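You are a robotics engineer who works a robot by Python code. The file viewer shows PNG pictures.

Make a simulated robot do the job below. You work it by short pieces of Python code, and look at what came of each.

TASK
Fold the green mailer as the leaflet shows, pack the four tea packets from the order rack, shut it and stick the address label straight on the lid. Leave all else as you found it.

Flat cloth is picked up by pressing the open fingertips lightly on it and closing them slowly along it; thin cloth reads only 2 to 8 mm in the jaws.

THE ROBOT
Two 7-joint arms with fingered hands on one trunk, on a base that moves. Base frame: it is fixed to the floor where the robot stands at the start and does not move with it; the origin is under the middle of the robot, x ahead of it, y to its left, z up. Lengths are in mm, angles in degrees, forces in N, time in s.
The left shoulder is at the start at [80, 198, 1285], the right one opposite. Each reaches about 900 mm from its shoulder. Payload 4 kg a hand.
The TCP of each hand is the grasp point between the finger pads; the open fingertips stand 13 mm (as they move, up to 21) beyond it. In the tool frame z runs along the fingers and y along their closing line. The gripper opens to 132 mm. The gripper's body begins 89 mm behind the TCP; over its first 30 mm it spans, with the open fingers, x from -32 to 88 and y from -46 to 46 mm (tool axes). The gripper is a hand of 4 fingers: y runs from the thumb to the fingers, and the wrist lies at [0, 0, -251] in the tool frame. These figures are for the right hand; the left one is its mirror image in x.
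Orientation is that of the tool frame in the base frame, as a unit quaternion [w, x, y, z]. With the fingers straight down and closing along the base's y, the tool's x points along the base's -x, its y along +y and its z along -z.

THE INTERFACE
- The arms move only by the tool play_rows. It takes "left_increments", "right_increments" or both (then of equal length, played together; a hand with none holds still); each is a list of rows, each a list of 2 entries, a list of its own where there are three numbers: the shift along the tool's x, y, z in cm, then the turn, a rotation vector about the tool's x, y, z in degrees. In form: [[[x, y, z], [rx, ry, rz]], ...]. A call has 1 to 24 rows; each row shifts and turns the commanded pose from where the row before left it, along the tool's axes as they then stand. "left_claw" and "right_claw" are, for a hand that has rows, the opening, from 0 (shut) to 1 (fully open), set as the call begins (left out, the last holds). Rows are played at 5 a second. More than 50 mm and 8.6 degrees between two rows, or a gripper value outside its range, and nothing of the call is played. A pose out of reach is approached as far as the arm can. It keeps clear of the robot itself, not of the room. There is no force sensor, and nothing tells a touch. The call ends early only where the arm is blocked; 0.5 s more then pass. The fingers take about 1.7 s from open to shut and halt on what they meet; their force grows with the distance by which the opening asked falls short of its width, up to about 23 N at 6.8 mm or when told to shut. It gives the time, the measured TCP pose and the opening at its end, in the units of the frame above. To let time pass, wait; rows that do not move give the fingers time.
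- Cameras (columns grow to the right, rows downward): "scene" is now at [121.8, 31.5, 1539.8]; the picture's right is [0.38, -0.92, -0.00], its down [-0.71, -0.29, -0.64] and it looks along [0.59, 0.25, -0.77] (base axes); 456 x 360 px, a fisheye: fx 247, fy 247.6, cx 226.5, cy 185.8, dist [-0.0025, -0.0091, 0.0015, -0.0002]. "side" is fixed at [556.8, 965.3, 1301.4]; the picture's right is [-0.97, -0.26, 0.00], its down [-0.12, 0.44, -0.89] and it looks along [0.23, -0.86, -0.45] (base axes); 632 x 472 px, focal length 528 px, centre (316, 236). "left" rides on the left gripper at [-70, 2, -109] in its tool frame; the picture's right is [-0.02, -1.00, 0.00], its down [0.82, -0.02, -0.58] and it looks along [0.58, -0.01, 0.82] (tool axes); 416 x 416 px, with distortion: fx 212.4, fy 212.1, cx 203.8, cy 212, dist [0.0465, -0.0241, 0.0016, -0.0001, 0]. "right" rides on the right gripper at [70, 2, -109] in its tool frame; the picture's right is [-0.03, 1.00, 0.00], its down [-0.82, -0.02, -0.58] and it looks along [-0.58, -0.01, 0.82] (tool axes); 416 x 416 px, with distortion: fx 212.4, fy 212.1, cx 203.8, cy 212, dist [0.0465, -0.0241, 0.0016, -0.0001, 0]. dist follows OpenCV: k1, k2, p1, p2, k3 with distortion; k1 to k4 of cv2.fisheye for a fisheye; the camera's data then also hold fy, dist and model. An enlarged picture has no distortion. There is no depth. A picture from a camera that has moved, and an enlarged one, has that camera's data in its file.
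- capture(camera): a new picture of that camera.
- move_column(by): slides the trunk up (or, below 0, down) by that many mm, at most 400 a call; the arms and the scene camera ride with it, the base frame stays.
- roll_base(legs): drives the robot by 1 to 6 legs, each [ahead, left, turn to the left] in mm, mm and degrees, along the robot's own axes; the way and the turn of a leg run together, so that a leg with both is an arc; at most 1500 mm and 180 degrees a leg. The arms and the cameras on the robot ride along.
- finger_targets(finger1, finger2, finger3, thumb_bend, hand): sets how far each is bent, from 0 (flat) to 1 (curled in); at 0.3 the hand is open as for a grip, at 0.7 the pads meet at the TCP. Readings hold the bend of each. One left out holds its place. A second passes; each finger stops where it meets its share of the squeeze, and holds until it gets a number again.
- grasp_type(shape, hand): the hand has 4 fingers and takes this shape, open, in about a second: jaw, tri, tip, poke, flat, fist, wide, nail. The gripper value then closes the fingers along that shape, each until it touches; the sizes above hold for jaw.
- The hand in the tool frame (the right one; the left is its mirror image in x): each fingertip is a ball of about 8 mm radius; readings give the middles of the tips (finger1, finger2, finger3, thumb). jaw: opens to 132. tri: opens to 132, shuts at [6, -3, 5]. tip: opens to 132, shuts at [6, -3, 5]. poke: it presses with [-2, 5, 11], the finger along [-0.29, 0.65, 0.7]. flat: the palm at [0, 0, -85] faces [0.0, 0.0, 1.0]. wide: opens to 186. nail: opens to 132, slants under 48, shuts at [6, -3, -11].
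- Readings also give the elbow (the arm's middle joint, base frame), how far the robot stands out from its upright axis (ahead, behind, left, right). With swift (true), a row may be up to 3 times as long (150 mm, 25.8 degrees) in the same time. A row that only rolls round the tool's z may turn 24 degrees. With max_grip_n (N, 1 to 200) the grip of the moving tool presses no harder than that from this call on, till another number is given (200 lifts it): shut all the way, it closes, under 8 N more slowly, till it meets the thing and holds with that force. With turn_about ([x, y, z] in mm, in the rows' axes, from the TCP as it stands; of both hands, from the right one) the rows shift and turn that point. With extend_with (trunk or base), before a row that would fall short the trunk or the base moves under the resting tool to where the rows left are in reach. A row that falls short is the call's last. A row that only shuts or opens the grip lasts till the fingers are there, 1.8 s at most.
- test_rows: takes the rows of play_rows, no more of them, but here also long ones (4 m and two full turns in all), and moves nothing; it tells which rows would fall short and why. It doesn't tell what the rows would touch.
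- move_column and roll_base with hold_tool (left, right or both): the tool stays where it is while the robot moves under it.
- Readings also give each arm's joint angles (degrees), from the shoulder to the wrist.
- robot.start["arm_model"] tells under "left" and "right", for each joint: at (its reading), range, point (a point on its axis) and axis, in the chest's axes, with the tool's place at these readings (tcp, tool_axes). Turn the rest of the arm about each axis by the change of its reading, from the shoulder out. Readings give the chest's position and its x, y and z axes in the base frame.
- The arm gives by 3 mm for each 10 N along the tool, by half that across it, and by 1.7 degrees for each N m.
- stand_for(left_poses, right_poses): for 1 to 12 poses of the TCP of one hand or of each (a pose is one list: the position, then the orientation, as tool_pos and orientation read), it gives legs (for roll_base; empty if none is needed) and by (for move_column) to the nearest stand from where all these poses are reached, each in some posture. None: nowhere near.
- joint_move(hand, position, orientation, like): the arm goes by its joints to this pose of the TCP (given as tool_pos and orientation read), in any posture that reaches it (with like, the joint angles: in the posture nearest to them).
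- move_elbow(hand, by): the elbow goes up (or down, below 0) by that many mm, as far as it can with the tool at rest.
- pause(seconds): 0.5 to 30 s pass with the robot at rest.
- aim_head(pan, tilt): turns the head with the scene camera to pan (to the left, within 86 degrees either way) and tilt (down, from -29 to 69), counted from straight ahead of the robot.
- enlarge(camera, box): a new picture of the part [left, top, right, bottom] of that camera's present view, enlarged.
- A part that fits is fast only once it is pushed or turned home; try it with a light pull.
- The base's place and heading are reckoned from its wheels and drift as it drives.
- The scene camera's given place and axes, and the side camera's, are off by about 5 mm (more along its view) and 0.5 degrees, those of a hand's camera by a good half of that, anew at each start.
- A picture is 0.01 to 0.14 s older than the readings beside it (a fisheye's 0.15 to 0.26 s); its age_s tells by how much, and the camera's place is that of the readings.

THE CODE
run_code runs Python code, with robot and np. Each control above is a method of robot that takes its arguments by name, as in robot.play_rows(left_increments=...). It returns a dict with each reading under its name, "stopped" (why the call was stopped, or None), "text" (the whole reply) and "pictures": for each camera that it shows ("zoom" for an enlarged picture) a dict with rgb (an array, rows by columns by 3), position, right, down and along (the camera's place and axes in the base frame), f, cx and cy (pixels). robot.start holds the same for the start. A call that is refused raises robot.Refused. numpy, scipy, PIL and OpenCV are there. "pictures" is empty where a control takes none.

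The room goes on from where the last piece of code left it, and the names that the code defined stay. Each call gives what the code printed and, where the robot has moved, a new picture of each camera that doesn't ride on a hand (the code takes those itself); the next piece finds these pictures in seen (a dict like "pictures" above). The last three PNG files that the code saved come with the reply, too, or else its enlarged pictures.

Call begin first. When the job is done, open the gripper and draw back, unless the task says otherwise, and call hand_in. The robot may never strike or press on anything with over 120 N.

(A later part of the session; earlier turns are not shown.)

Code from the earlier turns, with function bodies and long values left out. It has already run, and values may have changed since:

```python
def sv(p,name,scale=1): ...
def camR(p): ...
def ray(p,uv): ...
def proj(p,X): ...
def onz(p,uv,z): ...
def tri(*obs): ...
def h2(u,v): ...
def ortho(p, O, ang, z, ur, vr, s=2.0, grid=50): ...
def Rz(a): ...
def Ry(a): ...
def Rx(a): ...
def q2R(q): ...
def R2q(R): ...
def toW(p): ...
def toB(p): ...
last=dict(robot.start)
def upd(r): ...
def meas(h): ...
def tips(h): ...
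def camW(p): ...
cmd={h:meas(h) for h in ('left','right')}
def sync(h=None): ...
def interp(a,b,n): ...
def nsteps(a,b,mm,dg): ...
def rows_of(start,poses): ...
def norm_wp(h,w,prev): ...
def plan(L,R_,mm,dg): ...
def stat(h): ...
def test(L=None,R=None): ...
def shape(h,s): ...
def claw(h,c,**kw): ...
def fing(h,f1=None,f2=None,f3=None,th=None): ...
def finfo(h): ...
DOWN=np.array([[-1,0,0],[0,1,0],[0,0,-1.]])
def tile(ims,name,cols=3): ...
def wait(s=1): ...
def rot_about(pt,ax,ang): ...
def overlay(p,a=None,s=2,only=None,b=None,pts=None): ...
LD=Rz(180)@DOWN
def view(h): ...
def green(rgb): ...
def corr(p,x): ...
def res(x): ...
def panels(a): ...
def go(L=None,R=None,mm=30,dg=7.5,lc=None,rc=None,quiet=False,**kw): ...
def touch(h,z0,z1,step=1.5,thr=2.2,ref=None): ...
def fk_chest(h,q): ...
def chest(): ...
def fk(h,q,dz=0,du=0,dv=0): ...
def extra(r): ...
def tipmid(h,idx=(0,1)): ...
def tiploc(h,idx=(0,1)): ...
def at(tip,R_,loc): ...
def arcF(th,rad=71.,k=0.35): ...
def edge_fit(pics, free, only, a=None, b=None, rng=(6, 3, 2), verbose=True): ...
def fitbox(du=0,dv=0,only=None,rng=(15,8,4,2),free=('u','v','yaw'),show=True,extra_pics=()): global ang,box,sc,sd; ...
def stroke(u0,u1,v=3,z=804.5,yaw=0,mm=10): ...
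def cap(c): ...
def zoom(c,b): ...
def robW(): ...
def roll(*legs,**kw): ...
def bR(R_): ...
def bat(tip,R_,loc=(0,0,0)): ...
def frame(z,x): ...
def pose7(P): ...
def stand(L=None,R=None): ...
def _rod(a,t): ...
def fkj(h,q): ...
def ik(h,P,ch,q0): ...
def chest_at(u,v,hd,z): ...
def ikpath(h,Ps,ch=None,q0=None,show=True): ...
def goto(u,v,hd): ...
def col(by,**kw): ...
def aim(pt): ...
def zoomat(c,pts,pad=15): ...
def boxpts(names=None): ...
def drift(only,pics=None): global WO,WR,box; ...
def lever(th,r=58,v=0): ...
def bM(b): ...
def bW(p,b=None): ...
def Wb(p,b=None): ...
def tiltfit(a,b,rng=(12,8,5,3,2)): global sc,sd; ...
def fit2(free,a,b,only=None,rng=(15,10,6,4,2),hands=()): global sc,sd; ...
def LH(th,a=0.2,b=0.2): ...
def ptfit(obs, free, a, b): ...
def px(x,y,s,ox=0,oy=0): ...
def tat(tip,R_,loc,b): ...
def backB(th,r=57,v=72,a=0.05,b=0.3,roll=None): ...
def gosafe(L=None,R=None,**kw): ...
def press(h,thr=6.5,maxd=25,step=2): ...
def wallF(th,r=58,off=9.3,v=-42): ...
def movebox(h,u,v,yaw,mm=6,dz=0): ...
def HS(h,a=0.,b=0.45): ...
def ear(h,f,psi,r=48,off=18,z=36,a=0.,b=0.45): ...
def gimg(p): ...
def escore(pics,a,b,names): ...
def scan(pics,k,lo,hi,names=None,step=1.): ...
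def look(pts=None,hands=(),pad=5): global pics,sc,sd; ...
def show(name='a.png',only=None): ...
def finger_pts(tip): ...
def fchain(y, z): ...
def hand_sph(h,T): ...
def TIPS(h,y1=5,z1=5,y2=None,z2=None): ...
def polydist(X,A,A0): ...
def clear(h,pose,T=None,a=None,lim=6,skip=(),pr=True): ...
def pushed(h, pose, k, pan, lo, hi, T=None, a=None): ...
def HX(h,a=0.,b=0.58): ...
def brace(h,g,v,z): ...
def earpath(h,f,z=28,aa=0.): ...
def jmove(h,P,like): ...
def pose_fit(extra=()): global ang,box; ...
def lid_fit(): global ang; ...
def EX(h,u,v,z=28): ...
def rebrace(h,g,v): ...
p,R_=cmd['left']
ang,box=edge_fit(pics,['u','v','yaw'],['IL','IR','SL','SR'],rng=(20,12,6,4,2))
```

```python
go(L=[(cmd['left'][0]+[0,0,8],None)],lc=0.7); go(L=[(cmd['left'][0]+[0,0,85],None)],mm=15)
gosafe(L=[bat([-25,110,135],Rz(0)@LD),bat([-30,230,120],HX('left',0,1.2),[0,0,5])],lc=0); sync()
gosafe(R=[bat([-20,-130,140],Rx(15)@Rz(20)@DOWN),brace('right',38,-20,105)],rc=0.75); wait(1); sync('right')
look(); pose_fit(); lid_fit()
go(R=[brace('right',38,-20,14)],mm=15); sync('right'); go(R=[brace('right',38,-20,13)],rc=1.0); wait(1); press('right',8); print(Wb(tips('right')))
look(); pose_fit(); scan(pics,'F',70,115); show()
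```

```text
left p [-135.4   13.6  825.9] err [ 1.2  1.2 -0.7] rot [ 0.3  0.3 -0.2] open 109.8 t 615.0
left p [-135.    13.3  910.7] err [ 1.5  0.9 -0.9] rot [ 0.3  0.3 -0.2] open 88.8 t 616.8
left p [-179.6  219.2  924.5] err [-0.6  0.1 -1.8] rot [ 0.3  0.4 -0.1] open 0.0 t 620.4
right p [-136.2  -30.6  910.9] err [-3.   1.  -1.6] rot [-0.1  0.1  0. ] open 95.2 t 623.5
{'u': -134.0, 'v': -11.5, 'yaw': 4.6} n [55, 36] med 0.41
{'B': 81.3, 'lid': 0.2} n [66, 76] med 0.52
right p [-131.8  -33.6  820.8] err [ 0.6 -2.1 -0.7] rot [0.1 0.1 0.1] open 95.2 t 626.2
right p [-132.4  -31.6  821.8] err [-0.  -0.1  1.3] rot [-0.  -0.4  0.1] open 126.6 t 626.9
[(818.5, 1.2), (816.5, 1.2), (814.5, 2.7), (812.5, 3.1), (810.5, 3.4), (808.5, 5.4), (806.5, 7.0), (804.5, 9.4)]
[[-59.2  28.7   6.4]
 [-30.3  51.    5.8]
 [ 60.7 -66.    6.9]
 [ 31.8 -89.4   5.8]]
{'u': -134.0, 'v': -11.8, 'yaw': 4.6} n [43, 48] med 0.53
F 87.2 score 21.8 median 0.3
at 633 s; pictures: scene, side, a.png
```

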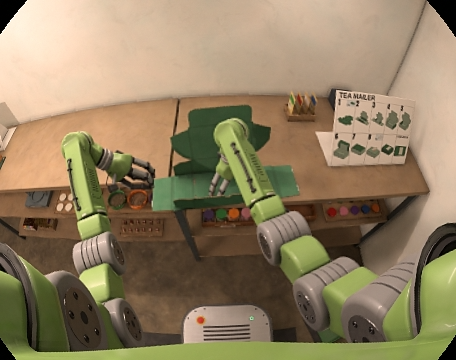

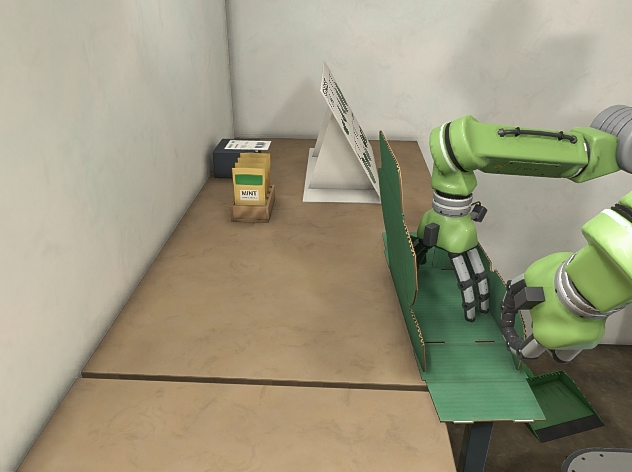

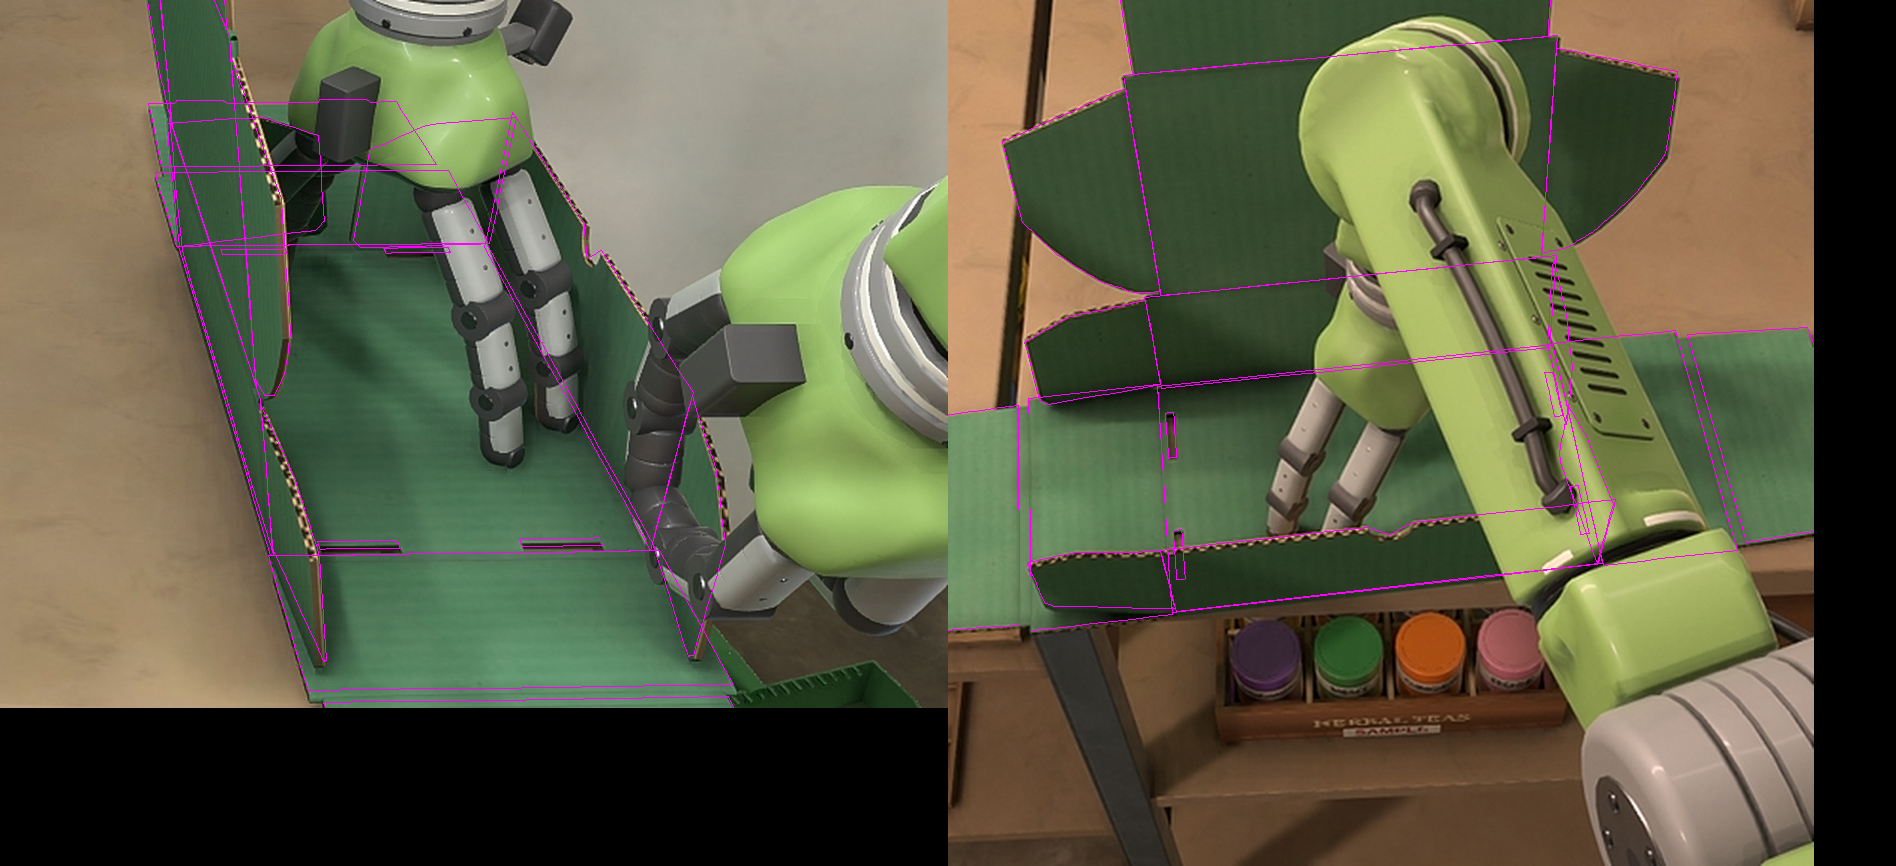

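```python
import inspect
print(box, ang)
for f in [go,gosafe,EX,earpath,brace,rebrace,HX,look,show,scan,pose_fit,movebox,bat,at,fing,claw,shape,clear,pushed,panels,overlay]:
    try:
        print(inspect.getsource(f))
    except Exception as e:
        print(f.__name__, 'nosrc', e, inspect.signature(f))
stat()
```

```text
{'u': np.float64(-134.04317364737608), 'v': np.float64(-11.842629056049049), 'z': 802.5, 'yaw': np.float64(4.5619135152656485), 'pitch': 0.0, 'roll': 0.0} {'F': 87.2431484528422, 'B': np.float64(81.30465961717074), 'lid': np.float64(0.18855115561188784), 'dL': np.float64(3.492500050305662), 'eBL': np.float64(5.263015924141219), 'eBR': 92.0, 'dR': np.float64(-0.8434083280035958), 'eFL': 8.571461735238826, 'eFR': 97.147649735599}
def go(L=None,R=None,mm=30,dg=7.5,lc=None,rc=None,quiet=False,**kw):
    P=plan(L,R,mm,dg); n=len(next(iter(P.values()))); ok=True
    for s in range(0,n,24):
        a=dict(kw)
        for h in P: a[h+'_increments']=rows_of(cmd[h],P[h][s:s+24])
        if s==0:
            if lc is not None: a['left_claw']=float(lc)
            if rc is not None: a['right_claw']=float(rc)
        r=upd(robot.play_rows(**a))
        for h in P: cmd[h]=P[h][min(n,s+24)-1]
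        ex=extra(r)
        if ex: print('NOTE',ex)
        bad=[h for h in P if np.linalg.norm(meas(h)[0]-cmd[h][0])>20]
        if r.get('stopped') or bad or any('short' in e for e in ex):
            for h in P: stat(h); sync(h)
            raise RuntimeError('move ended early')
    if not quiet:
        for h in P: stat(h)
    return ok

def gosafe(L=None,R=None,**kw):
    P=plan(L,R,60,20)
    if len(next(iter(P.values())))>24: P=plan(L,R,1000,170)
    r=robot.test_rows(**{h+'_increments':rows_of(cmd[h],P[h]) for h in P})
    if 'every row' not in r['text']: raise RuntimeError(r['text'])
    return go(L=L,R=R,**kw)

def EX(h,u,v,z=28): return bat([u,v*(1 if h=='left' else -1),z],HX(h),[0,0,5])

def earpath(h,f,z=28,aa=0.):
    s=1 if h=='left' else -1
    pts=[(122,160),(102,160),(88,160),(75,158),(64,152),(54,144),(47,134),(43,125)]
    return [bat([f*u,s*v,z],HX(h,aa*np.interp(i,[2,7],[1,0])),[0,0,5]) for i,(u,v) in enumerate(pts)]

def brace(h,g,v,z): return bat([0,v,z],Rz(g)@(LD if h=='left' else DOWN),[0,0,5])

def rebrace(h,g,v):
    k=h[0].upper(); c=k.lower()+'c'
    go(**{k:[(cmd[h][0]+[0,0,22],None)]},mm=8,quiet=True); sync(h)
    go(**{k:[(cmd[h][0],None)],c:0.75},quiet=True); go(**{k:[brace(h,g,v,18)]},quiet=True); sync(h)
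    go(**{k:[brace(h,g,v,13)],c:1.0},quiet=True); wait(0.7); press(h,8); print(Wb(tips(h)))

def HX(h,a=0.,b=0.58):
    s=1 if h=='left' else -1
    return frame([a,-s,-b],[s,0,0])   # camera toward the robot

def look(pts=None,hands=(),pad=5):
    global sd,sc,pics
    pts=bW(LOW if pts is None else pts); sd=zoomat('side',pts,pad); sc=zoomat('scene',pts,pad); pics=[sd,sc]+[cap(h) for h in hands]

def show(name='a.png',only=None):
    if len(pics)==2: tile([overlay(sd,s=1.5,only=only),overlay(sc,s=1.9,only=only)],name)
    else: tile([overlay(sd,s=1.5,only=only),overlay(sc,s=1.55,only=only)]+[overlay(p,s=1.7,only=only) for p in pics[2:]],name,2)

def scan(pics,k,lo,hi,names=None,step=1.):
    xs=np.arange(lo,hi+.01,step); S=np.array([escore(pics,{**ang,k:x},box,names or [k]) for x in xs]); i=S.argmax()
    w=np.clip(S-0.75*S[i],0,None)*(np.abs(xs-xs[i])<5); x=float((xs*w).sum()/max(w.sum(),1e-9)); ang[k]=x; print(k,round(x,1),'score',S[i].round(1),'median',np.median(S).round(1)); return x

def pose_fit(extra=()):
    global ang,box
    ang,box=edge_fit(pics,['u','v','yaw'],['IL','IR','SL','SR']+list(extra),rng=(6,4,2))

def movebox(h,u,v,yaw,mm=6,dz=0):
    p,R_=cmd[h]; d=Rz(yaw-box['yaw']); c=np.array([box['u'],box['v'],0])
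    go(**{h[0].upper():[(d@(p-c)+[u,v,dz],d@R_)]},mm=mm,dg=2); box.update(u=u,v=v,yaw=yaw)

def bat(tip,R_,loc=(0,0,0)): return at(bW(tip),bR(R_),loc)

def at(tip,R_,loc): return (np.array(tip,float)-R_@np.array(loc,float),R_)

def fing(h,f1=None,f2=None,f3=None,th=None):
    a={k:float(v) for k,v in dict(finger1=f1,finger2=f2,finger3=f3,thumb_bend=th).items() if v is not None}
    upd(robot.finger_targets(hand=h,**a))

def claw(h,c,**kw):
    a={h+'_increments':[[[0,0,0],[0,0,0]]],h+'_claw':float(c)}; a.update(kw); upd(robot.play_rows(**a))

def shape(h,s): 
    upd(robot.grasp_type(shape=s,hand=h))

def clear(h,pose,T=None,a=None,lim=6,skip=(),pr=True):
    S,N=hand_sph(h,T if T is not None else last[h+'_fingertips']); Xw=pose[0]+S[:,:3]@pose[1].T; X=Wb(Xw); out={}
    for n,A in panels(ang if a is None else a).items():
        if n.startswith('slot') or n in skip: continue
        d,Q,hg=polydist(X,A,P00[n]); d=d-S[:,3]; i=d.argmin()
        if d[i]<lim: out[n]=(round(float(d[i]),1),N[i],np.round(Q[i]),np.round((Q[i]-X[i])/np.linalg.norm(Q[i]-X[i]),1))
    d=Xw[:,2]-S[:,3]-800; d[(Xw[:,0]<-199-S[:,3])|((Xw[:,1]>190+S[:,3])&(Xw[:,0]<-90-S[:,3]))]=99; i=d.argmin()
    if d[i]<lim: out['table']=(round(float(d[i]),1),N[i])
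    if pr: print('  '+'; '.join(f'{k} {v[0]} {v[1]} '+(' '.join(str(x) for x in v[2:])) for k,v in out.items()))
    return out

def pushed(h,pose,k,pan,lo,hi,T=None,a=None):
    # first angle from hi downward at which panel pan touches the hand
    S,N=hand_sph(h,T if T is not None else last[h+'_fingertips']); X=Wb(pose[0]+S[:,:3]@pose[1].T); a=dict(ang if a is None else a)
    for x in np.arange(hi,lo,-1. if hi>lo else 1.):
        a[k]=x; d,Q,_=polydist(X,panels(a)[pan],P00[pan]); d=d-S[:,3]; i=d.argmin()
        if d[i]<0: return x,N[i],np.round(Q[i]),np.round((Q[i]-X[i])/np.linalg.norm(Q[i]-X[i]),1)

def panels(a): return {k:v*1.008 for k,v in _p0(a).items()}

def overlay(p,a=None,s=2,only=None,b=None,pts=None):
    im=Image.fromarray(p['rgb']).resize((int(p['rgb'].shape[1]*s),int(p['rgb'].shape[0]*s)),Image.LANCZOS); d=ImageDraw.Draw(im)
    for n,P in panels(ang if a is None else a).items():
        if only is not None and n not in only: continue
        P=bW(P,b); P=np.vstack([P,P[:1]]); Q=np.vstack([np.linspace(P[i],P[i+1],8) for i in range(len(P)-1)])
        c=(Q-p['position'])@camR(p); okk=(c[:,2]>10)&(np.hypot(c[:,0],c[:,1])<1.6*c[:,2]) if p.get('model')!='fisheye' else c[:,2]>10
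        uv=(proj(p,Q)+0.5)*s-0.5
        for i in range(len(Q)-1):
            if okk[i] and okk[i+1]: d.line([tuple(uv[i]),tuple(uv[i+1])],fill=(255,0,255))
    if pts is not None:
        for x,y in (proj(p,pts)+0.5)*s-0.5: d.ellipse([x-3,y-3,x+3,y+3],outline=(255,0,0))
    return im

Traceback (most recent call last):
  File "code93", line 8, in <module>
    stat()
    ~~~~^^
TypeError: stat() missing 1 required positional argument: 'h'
at 633 s; pictures: none, as the robot has not moved
```

```python
stat('left'); stat('right')
gosafe(L=[EX('left',-50,230,45),EX('left',-118,215,40)],mm=15); sync('left')
P=earpath('left',-1)
go(L=P[:2],mm=10)
go(L=P[2:],mm=5)
go(L=[EX('left',-25,123),EX('left',-10,121),EX('left',-8,108),EX('left',-9,98)],mm=5)
go(L=[EX('left',-10,150),EX('left',0,200,40)],mm=10)
look(); scan(pics,'eFL',40,130); show()
```

```text
left p [-179.5  221.7  926.7] err [0.1 2.4 2.2] rot [-0.  -0.1 -0.1] open 0.0 t 632.8
right p [-131.6  -30.6  813.9] err [0.7 0.9 9.4] rot [ 0.2 -0.4  0.1] open 131.6 t 632.8
left p [-268.8  199.5  847. ] err [0.3 2.1 2. ] rot [-0.  -0.5  0.1] open 0.0 t 635.5
left p [-248.1  141.7  833. ] err [ 0.7 -2.1 -0. ] rot [-0.2 -0.  -0. ] open 0.0 t 638.2
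left p [-186.1  112.   831.5] err [ 1.1 -1.7 -1.5] rot [-0.2  0.   0.1] open 0.0 t 642.1
left p [-149.4   88.6  833.2] err [ 1.7 -0.8  0.2] rot [-0.2 -0.  -0. ] open 0.0 t 645.4
left p [-148.9  190.   844.3] err [ 1.4 -1.8 -0.7] rot [-0.2  0.4 -0.2] open 0.0 t 649.0
eFL 77.2 score 9.4 median 0.7
at 649 s; pictures: scene, side, a.png
```

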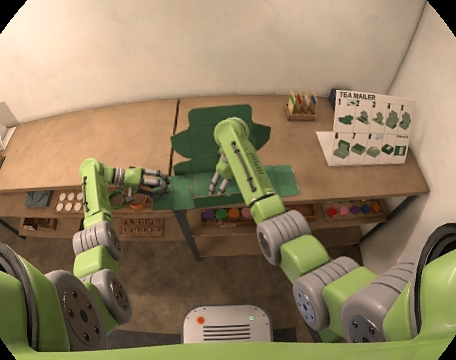

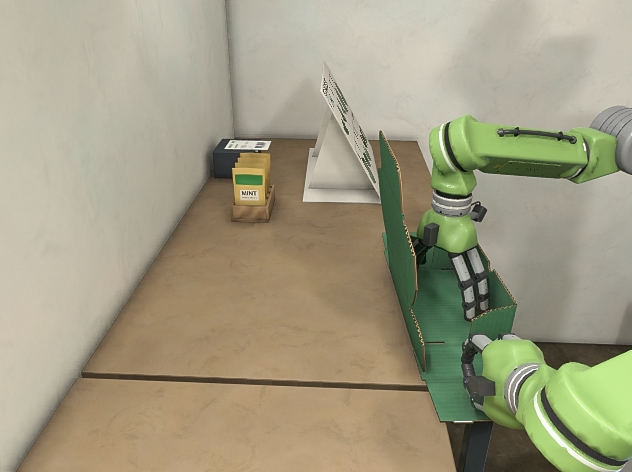

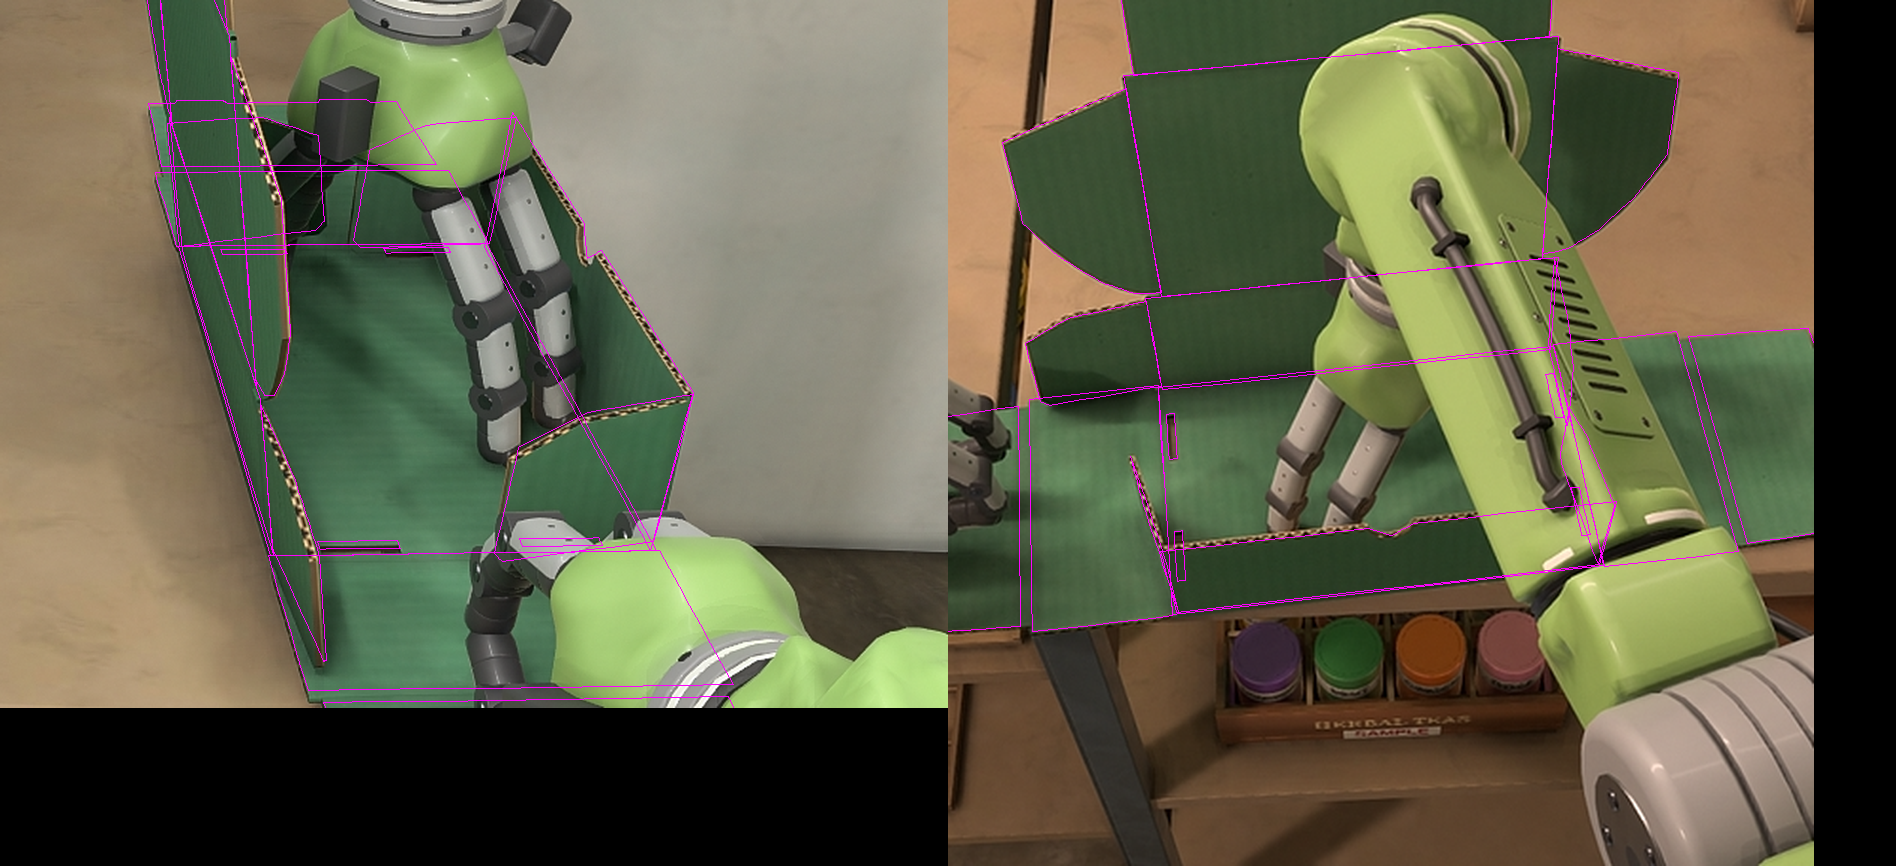

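```python
rebrace('right',-38,-20)
gosafe(L=[EX('left',60,235,45),EX('left',125,225,40)],mm=15); sync('left')
P=earpath('left',1)
go(L=P[:2],mm=10)
go(L=P[2:],mm=5)
go(L=[EX('left',50,165),EX('left',20,195,32)],mm=10)
look(); scan(pics,'eBL',20,130); scan(pics,'eFL',40,130); show()
```

```text
[(818.5, -0.7), (816.5, 0.5), (814.5, 1.2), (812.5, 2.3), (810.5, 3.9), (808.5, 5.2), (806.5, 7.2), (804.5, 9.1)]
[[ 33.3  51.    5.8]
 [ 62.6  28.    6.9]
 [-29.4 -89.    6. ]
 [-57.8 -66.7   5.5]]
Traceback (most recent call last):
  File "code95", line 2, in <module>
    gosafe(L=[EX('left',60,235,45),EX('left',125,225,40)],mm=15); sync('left')
    ~~~~~~^^^^^^^^^^^^^^^^^^^^^^^^^^^^^^^^^^^^^^^^^^^^^^^^^^^^^^
  File "code66", line 6, in gosafe
    if 'every row' not in r['text']: raise RuntimeError(r['text'])
                                     ^^^^^^^^^^^^^^^^^^^^^^^^^^^^^
RuntimeError: left hand would fall short: row 2, 3, 4 (row 2: the arm is stretched; short by 20.0 mm and 0.0 degrees; the last pose is in reach with the trunk moved by -250.0 mm; with extend_with the robot looks for a place from which the rows are in reach)
left fingertips at the last pose, as now bent (base frame): [[578.0, 444.0, 844.0], [612.0, 454.0, 845.0], [611.0, 458.0, 837.0], [575.0, 449.0, 836.0]]
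at 660 s; pictures: scene, side
```

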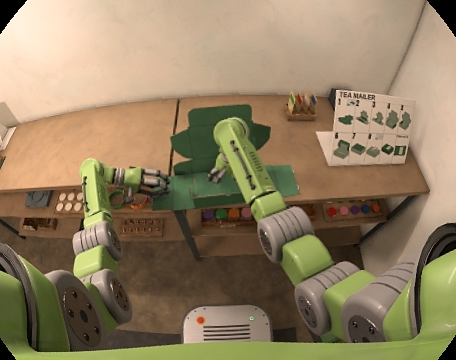

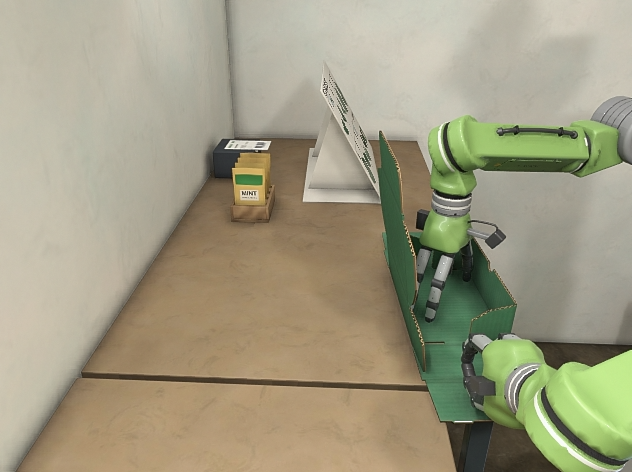

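```python
print(robW(), chest())
print(last['left_joints'] if 'left_joints' in last else list(last.keys()))
```

```text
(array([-710.8,    6.5]), np.float64(-0.18469967602875137)) (array([-701.7,    8.3, 1299.3]), array([[ 1.,  0.,  0.],
       [-0.,  1.,  0.],
       [-0., -0.,  1.]]))
['stopped', 'text', 'time', 'left_tool_pos', 'left_orientation', 'left_opening', 'left_shape', 'left_bend', 'left_fingertips', 'left_joint angles', 'left_elbow', 'right_tool_pos', 'right_orientation', 'right_opening', 'right_shape', 'right_bend', 'right_fingertips', 'right_joint angles', 'right_elbow', 'trunk travel left (down, up)', 'robot x, y, heading', 'stands out', 'chest position', 'chest axes', 'head pan, tilt', 'pictures', 'arm_model', "right joints allow a turn about the tool's z of", "left joints allow a turn about the tool's z of", 'left hand out of reach, approached as far as the arm can', 'right hand out of reach, approached as far as the arm can', 'stopped in row 5 (right hand)']
at 660 s; pictures: none, as the robot has not moved
```

```python
Ps=[EX('left',60,235,45),EX('left',125,225,40)]+earpath('left',1)[:3]
for ch in [chest(), chest_at(-630,6,0,1299), chest_at(-650,6,0,1250)]:
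    print(ch[0]); ikpath('left',Ps,ch); ikpath('right',[cmd['right']],ch)
```

```text
[-701.7    8.3 1299.3]
[  25.   51.   -6.   29.   96. -121.  -72.] e 13.3 J3 [-498.  269. 1227.] J4 [-360.  333. 1147.] J6 [-124.  442.  984.]
[  22.   53.   -6.   29.   91. -114.  -74.] e 53.8 J3 [-493.  263. 1232.] J4 [-349.  320. 1157.] J6 [-103.  420. 1004.]
[  16.   52.   -7.   29.   89. -107.  -75.] e 44.8 J3 [-490.  247. 1227.] J4 [-343.  290. 1148.] J6 [-92. 363. 987.]
[  17.   51.   -7.   29.   91. -108.  -75.] e 31.9 J3 [-491.  248. 1225.] J4 [-346.  291. 1144.] J6 [-97. 366. 979.]
[  17.   51.   -7.   29.   92. -109.  -75.] e 23.0 J3 [-492.  249. 1223.] J4 [-348.  293. 1141.] J6 [-101.  368.  974.]
[ -18.   23.   31.   39.   38. -114.   -2.] e 0.0 J3 [-575. -171. 1143.] J4 [-425. -124. 1075.] J6 [-133.  -32. 1056.]
[-614.    6. 1299.]
[  29.   19.   29.   33.  105. -136.  -60.] e 0.0 J3 [-500.  230. 1140.] J4 [-369.  303. 1057.] J6 [-111.  448.  976.]
[  26.   57.   -9.   18.   93. -116.  -82.] e 0.5 J3 [-421.  264. 1208.] J4 [-286.  329. 1126.] J6 [-46. 443. 972.]
[  19.   38.   13.   20.   94. -113.  -76.] e 0.0 J3 [-451.  237. 1167.] J4 [-305.  287. 1090.] J6 [-43. 378. 959.]
[  20.   27.   24.   24.   96. -117.  -71.] e 0.1 J3 [-476.  229. 1150.] J4 [-332.  280. 1072.] J6 [-63. 377. 959.]
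[  20.   21.   29.   27.   97. -119.  -69.] e 0.0 J3 [-491.  224. 1142.] J4 [-348.  276. 1062.] J6 [-77. 376. 959.]
[ -21.   -3.   48.   54.   44. -124.    8.] e 0.0 J3 [-554. -195. 1131.] J4 [-419. -143. 1039.] J6 [-132.  -32. 1056.]
[-634.    6. 1250.]
[  28.   20.   35.   32.  110. -140.  -51.] e 0.1 J3 [-518.  230. 1092.] J4 [-378.  305. 1027.] J6 [-111.  448.  976.]
[  25.   50.    6.   20.   99. -124.  -69.] e 0.1 J3 [-452.  257. 1142.] J4 [-307.  323. 1078.] J6 [-45. 443. 971.]
[  19.   37.   16.   27.   98. -120.  -65.] e 0.5 J3 [-471.  235. 1117.] J4 [-323.  285. 1046.] J6 [-43. 378. 959.]
[  19.   28.   23.   31.  101. -123.  -60.] e 0.1 J3 [-492.  229. 1103.] J4 [-346.  279. 1028.] J6 [-63. 377. 959.]
[  19.   23.   28.   34.  102. -125.  -57.] e 0.0 J3 [-506.  225. 1096.] J4 [-361.  275. 1018.] J6 [-77. 376. 959.]
[ -20.    1.   53.   51.   49. -133.   12.] e 0.3 J3 [-565. -192. 1081.] J4 [-418. -137. 1012.] J6 [-132.  -32. 1056.]
at 660 s; pictures: none, as the robot has not moved
```

```python
go(R=[(cmd['right'][0]+[0,0,24],None)],mm=8,quiet=True); sync('right')
claw('right',0.8)
roll([85,0,0],hold_tool='both')
stat('left'); stat('right')
aim(bW([0,0,30]))
look(); show()
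```

```text
robot (array([-636.6,    6.7]), np.float64(-0.18469967602875137))
left p [-149.3  190.5  843.6] err [0. 0. 0.] rot [0. 0. 0.] open 0.0 t 665.7
right p [-135.7  -32.   828.6] err [0. 0. 0.] rot [0. 0. 0.] open 102.7 t 665.7
at 667 s; pictures: scene, side, a.png
```

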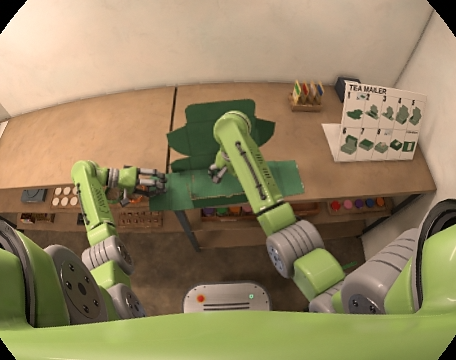

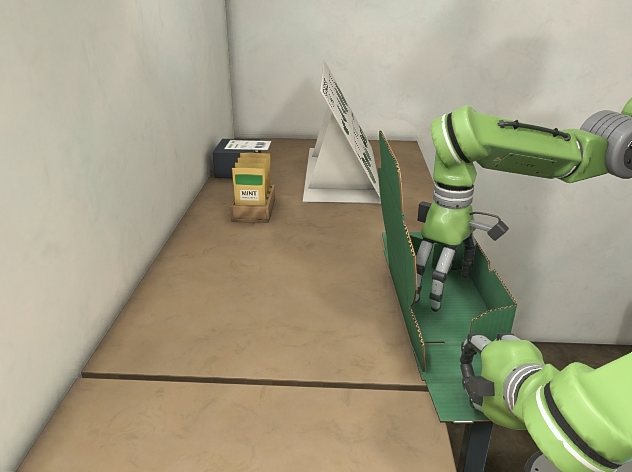

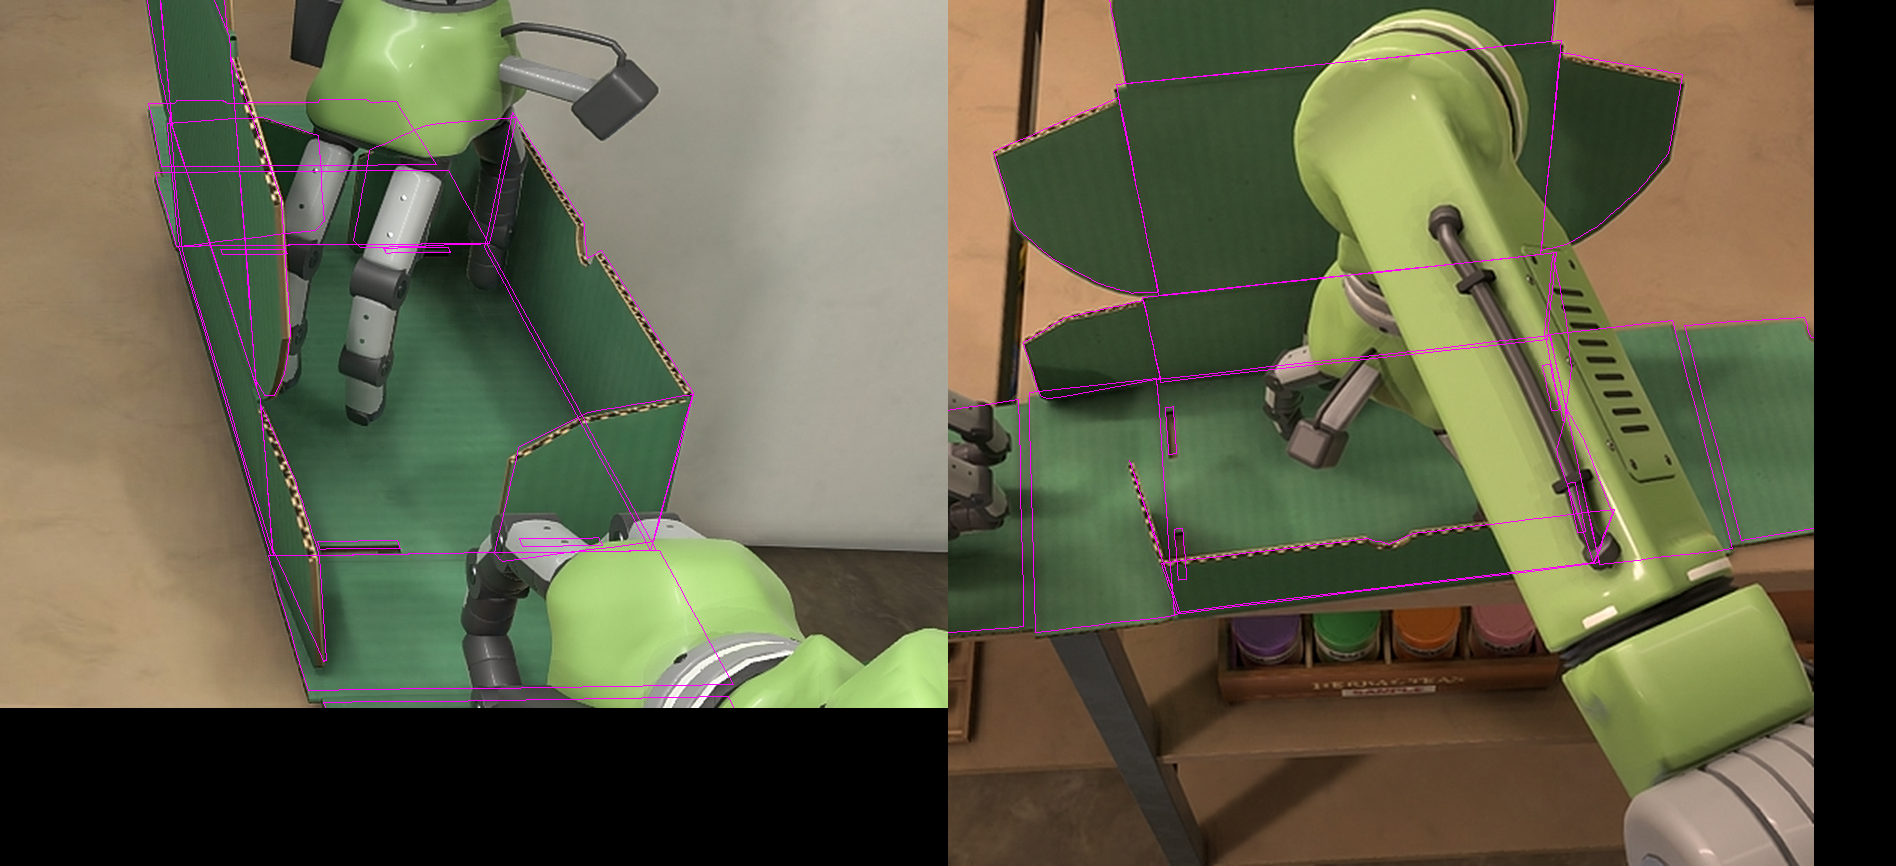

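```python
go(R=[brace('right',-38,-20,13)],rc=1.0,quiet=True); wait(0.7); press('right',8); print(Wb(tips('right')))
P=earpath('left',1)
gosafe(L=[EX('left',60,225,42),EX('left',122,205,36)],mm=15); sync('left')
gosafe(L=P[:2],mm=10)
go(L=P[2:],mm=5)
go(L=[EX('left',50,165),EX('left',20,195,32)],mm=10)
look(); scan(pics,'eBL',20,130); scan(pics,'eFL',40,130); show()
```

```text
[(818.5, 0.9), (816.5, -0.9), (814.5, 1.7), (812.5, 3.3), (810.5, 5.0), (808.5, 7.0), (806.5, 7.3), (804.5, 9.5)]
[[ 33.1  50.1   6.1]
 [ 60.6  26.8   6.7]
 [-30.2 -89.6   7. ]
 [-59.8 -68.2   7. ]]
left p [-31.2 204.9 842.1] err [-2.1 -1.6  1.1] rot [-0.  -0.1 -0.3] open 0.0 t 675.4
left p [-43.2 159.2 832.7] err [ 2.2 -0.9 -0.3] rot [ 0.2 -0.2  0.4] open 0.0 t 677.3
left p [-100.1  121.5  832.9] err [ 1.3  1.1 -0.1] rot [ 0.2 -0.1  0.2] open 0.0 t 681.0
left p [-128.9  188.7  837.4] err [1.1 0.2 0.4] rot [ 0.1 -0.2  0.5] open 0.0 t 683.5
eBL 52.0 score 8.1 median 1.1
eFL 76.0 score 9.3 median 0.5
at 683 s; pictures: scene, side, a.png
```

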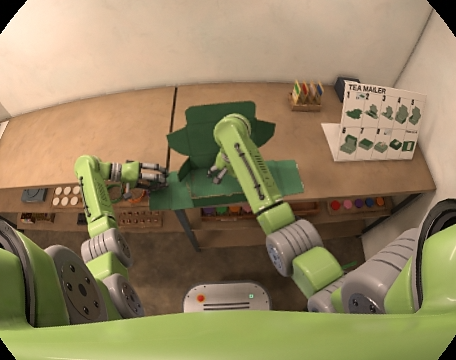

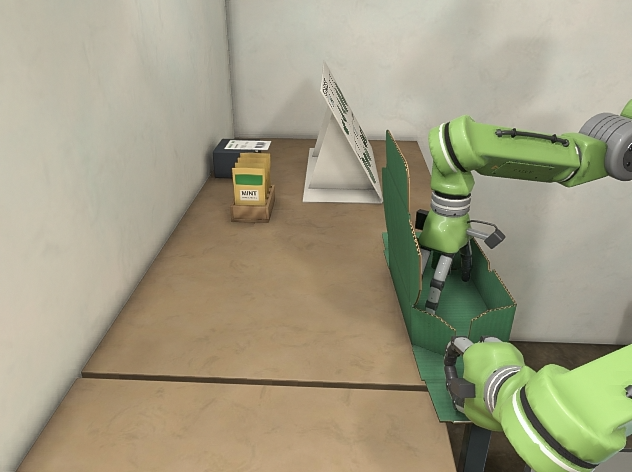

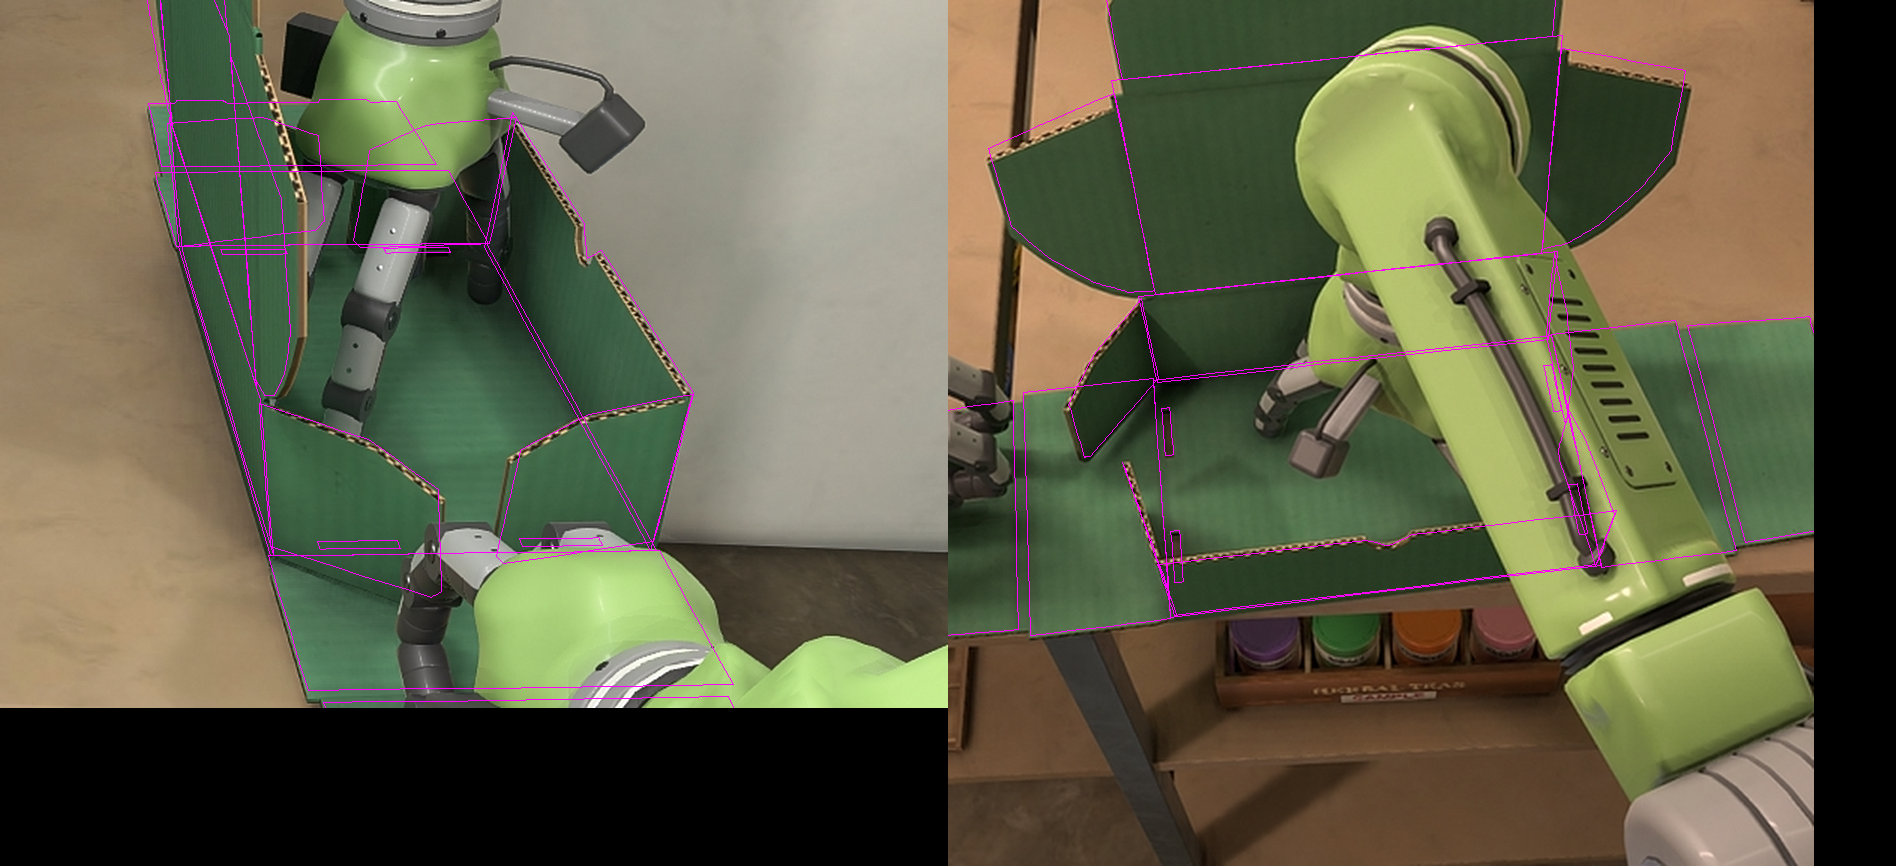

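```python
go(L=[EX('left',9,175)],mm=8,quiet=True)
go(L=[EX('left',*x) for x in [(7,140),(3,120),(1,100),(0.5,81),(3,77)]],mm=5)
wait(0.5)
go(L=[EX('left',1,100),EX('left',1,150),EX('left',0,200,45)],mm=10)
look(); scan(pics,'eBL',60,130); scan(pics,'eFL',60,130); lid_fit(); print(ang); show()
```

```text
left p [-134.5   69.7  833.1] err [3.1 0.2 0.1] rot [ 0.1 -0.1  0.4] open 0.0 t 689.7
left p [-149.1  190.3  849.2] err [ 1.2 -1.5 -0.8] rot [ 0.1 -0.1  0.4] open 0.0 t 693.4
eBL 94.4 score 8.6 median 0.8
eFL 75.1 score 8.7 median 0.4
{'B': 75.7, 'lid': 4.8} n [41, 115] med 0.99
{'F': 87.2431484528422, 'B': np.float64(75.7093411526909), 'lid': np.float64(4.847706945343663), 'dL': np.float64(3.492500050305662), 'eBL': 94.378027446348, 'eBR': 92.0, 'dR': np.float64(-0.8434083280035958), 'eFL': 75.10467061758895, 'eFR': 97.147649735599}
at 693 s; pictures: scene, side, a.png
```

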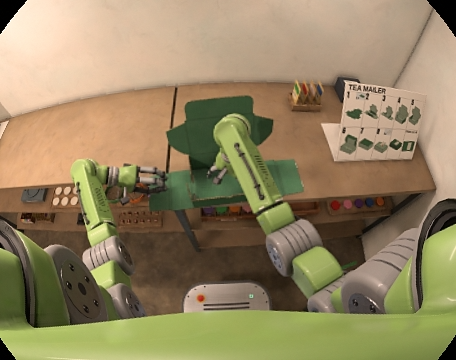

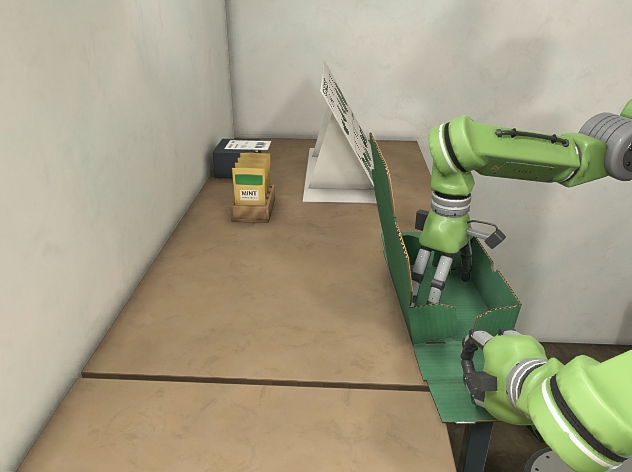

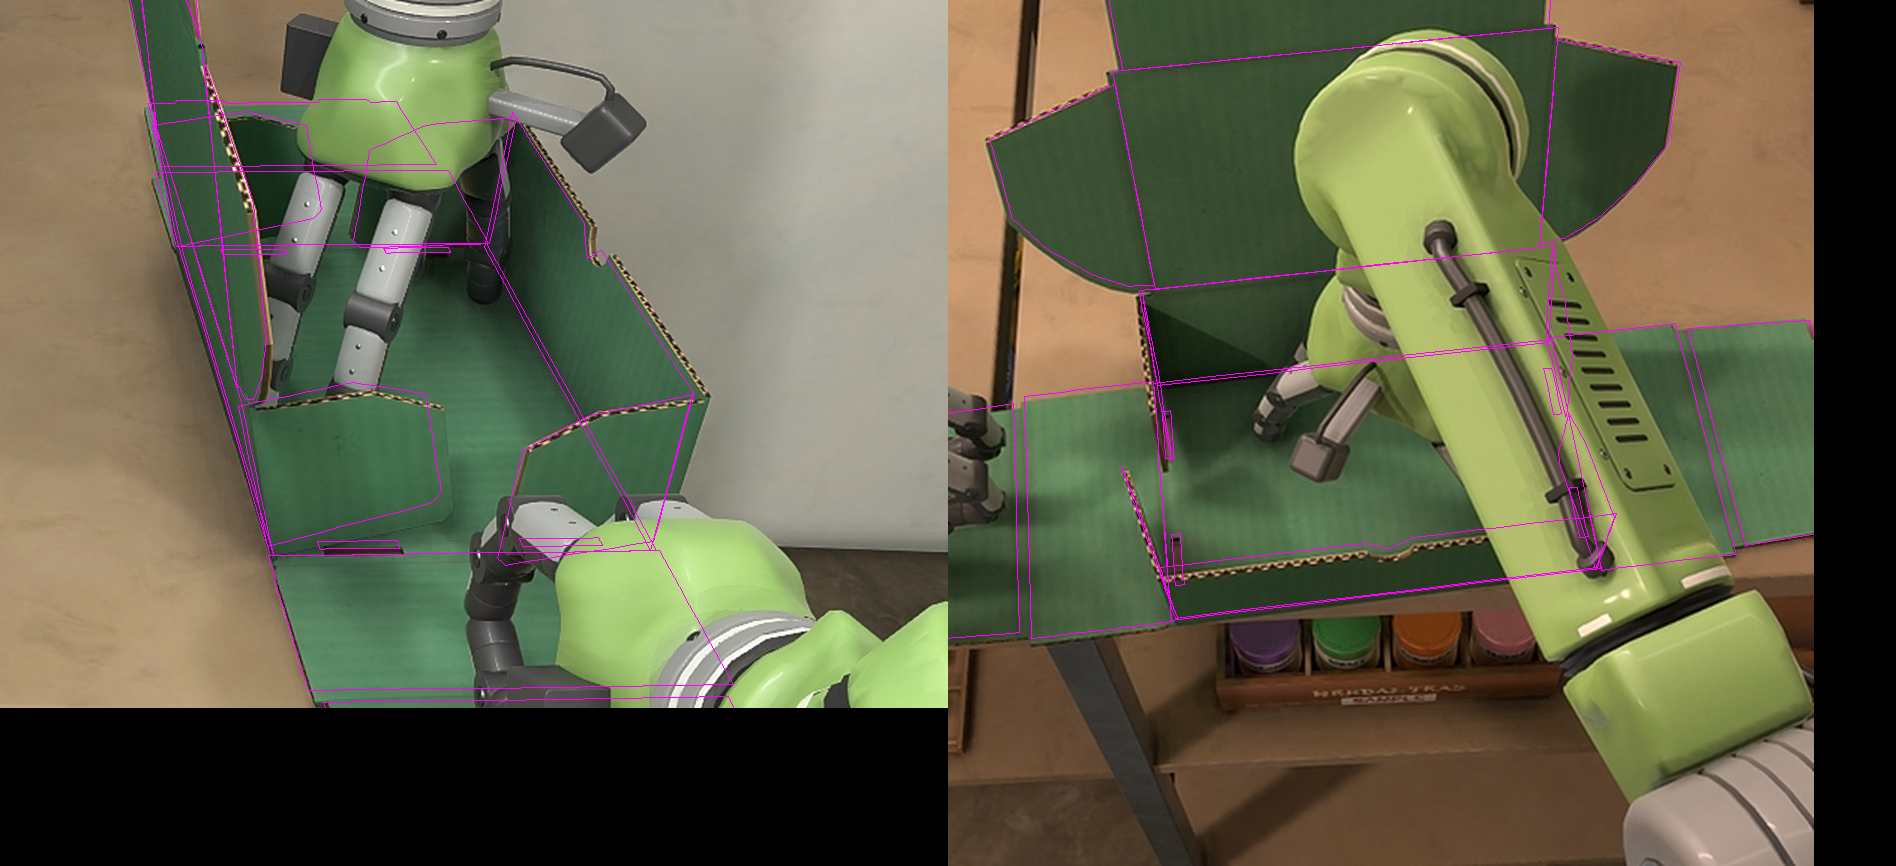

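```python
pose_fit()
scan(pics,'F',65,100); scan(pics,'eFL',60,130); scan(pics,'B',65,100,names=['eBL']); scan(pics,'eBL',60,130); scan(pics,'lid',-15,15,names=['dL','dR','tuck']); print(box,ang); show()
```

```text
{'u': -135.3, 'v': -10.7, 'yaw': 5.1} n [48, 57] med 0.6
F 85.2 score 22.6 median 0.2
eFL 78.6 score 7.3 median 0.4
B 79.5 score 5.8 median 2.3
eBL 94.7 score 6.0 median 0.8
lid -1.5 score 26.2 median 5.9
{'u': np.float64(-135.33482548159395), 'v': np.float64(-10.686938515589615), 'z': 802.5, 'yaw': np.float64(5.120231021117825), 'pitch': 0.0, 'roll': 0.0} {'F': 85.190978415158, 'B': 79.52998553291151, 'lid': -1.5290018284485742, 'dL': np.float64(3.492500050305662), 'eBL': 94.67604909653772, 'eBR': 92.0, 'dR': np.float64(-0.8434083280035958), 'eFL': 78.55101822439384, 'eFR': 97.147649735599}
at 693 s; pictures: a.png
```

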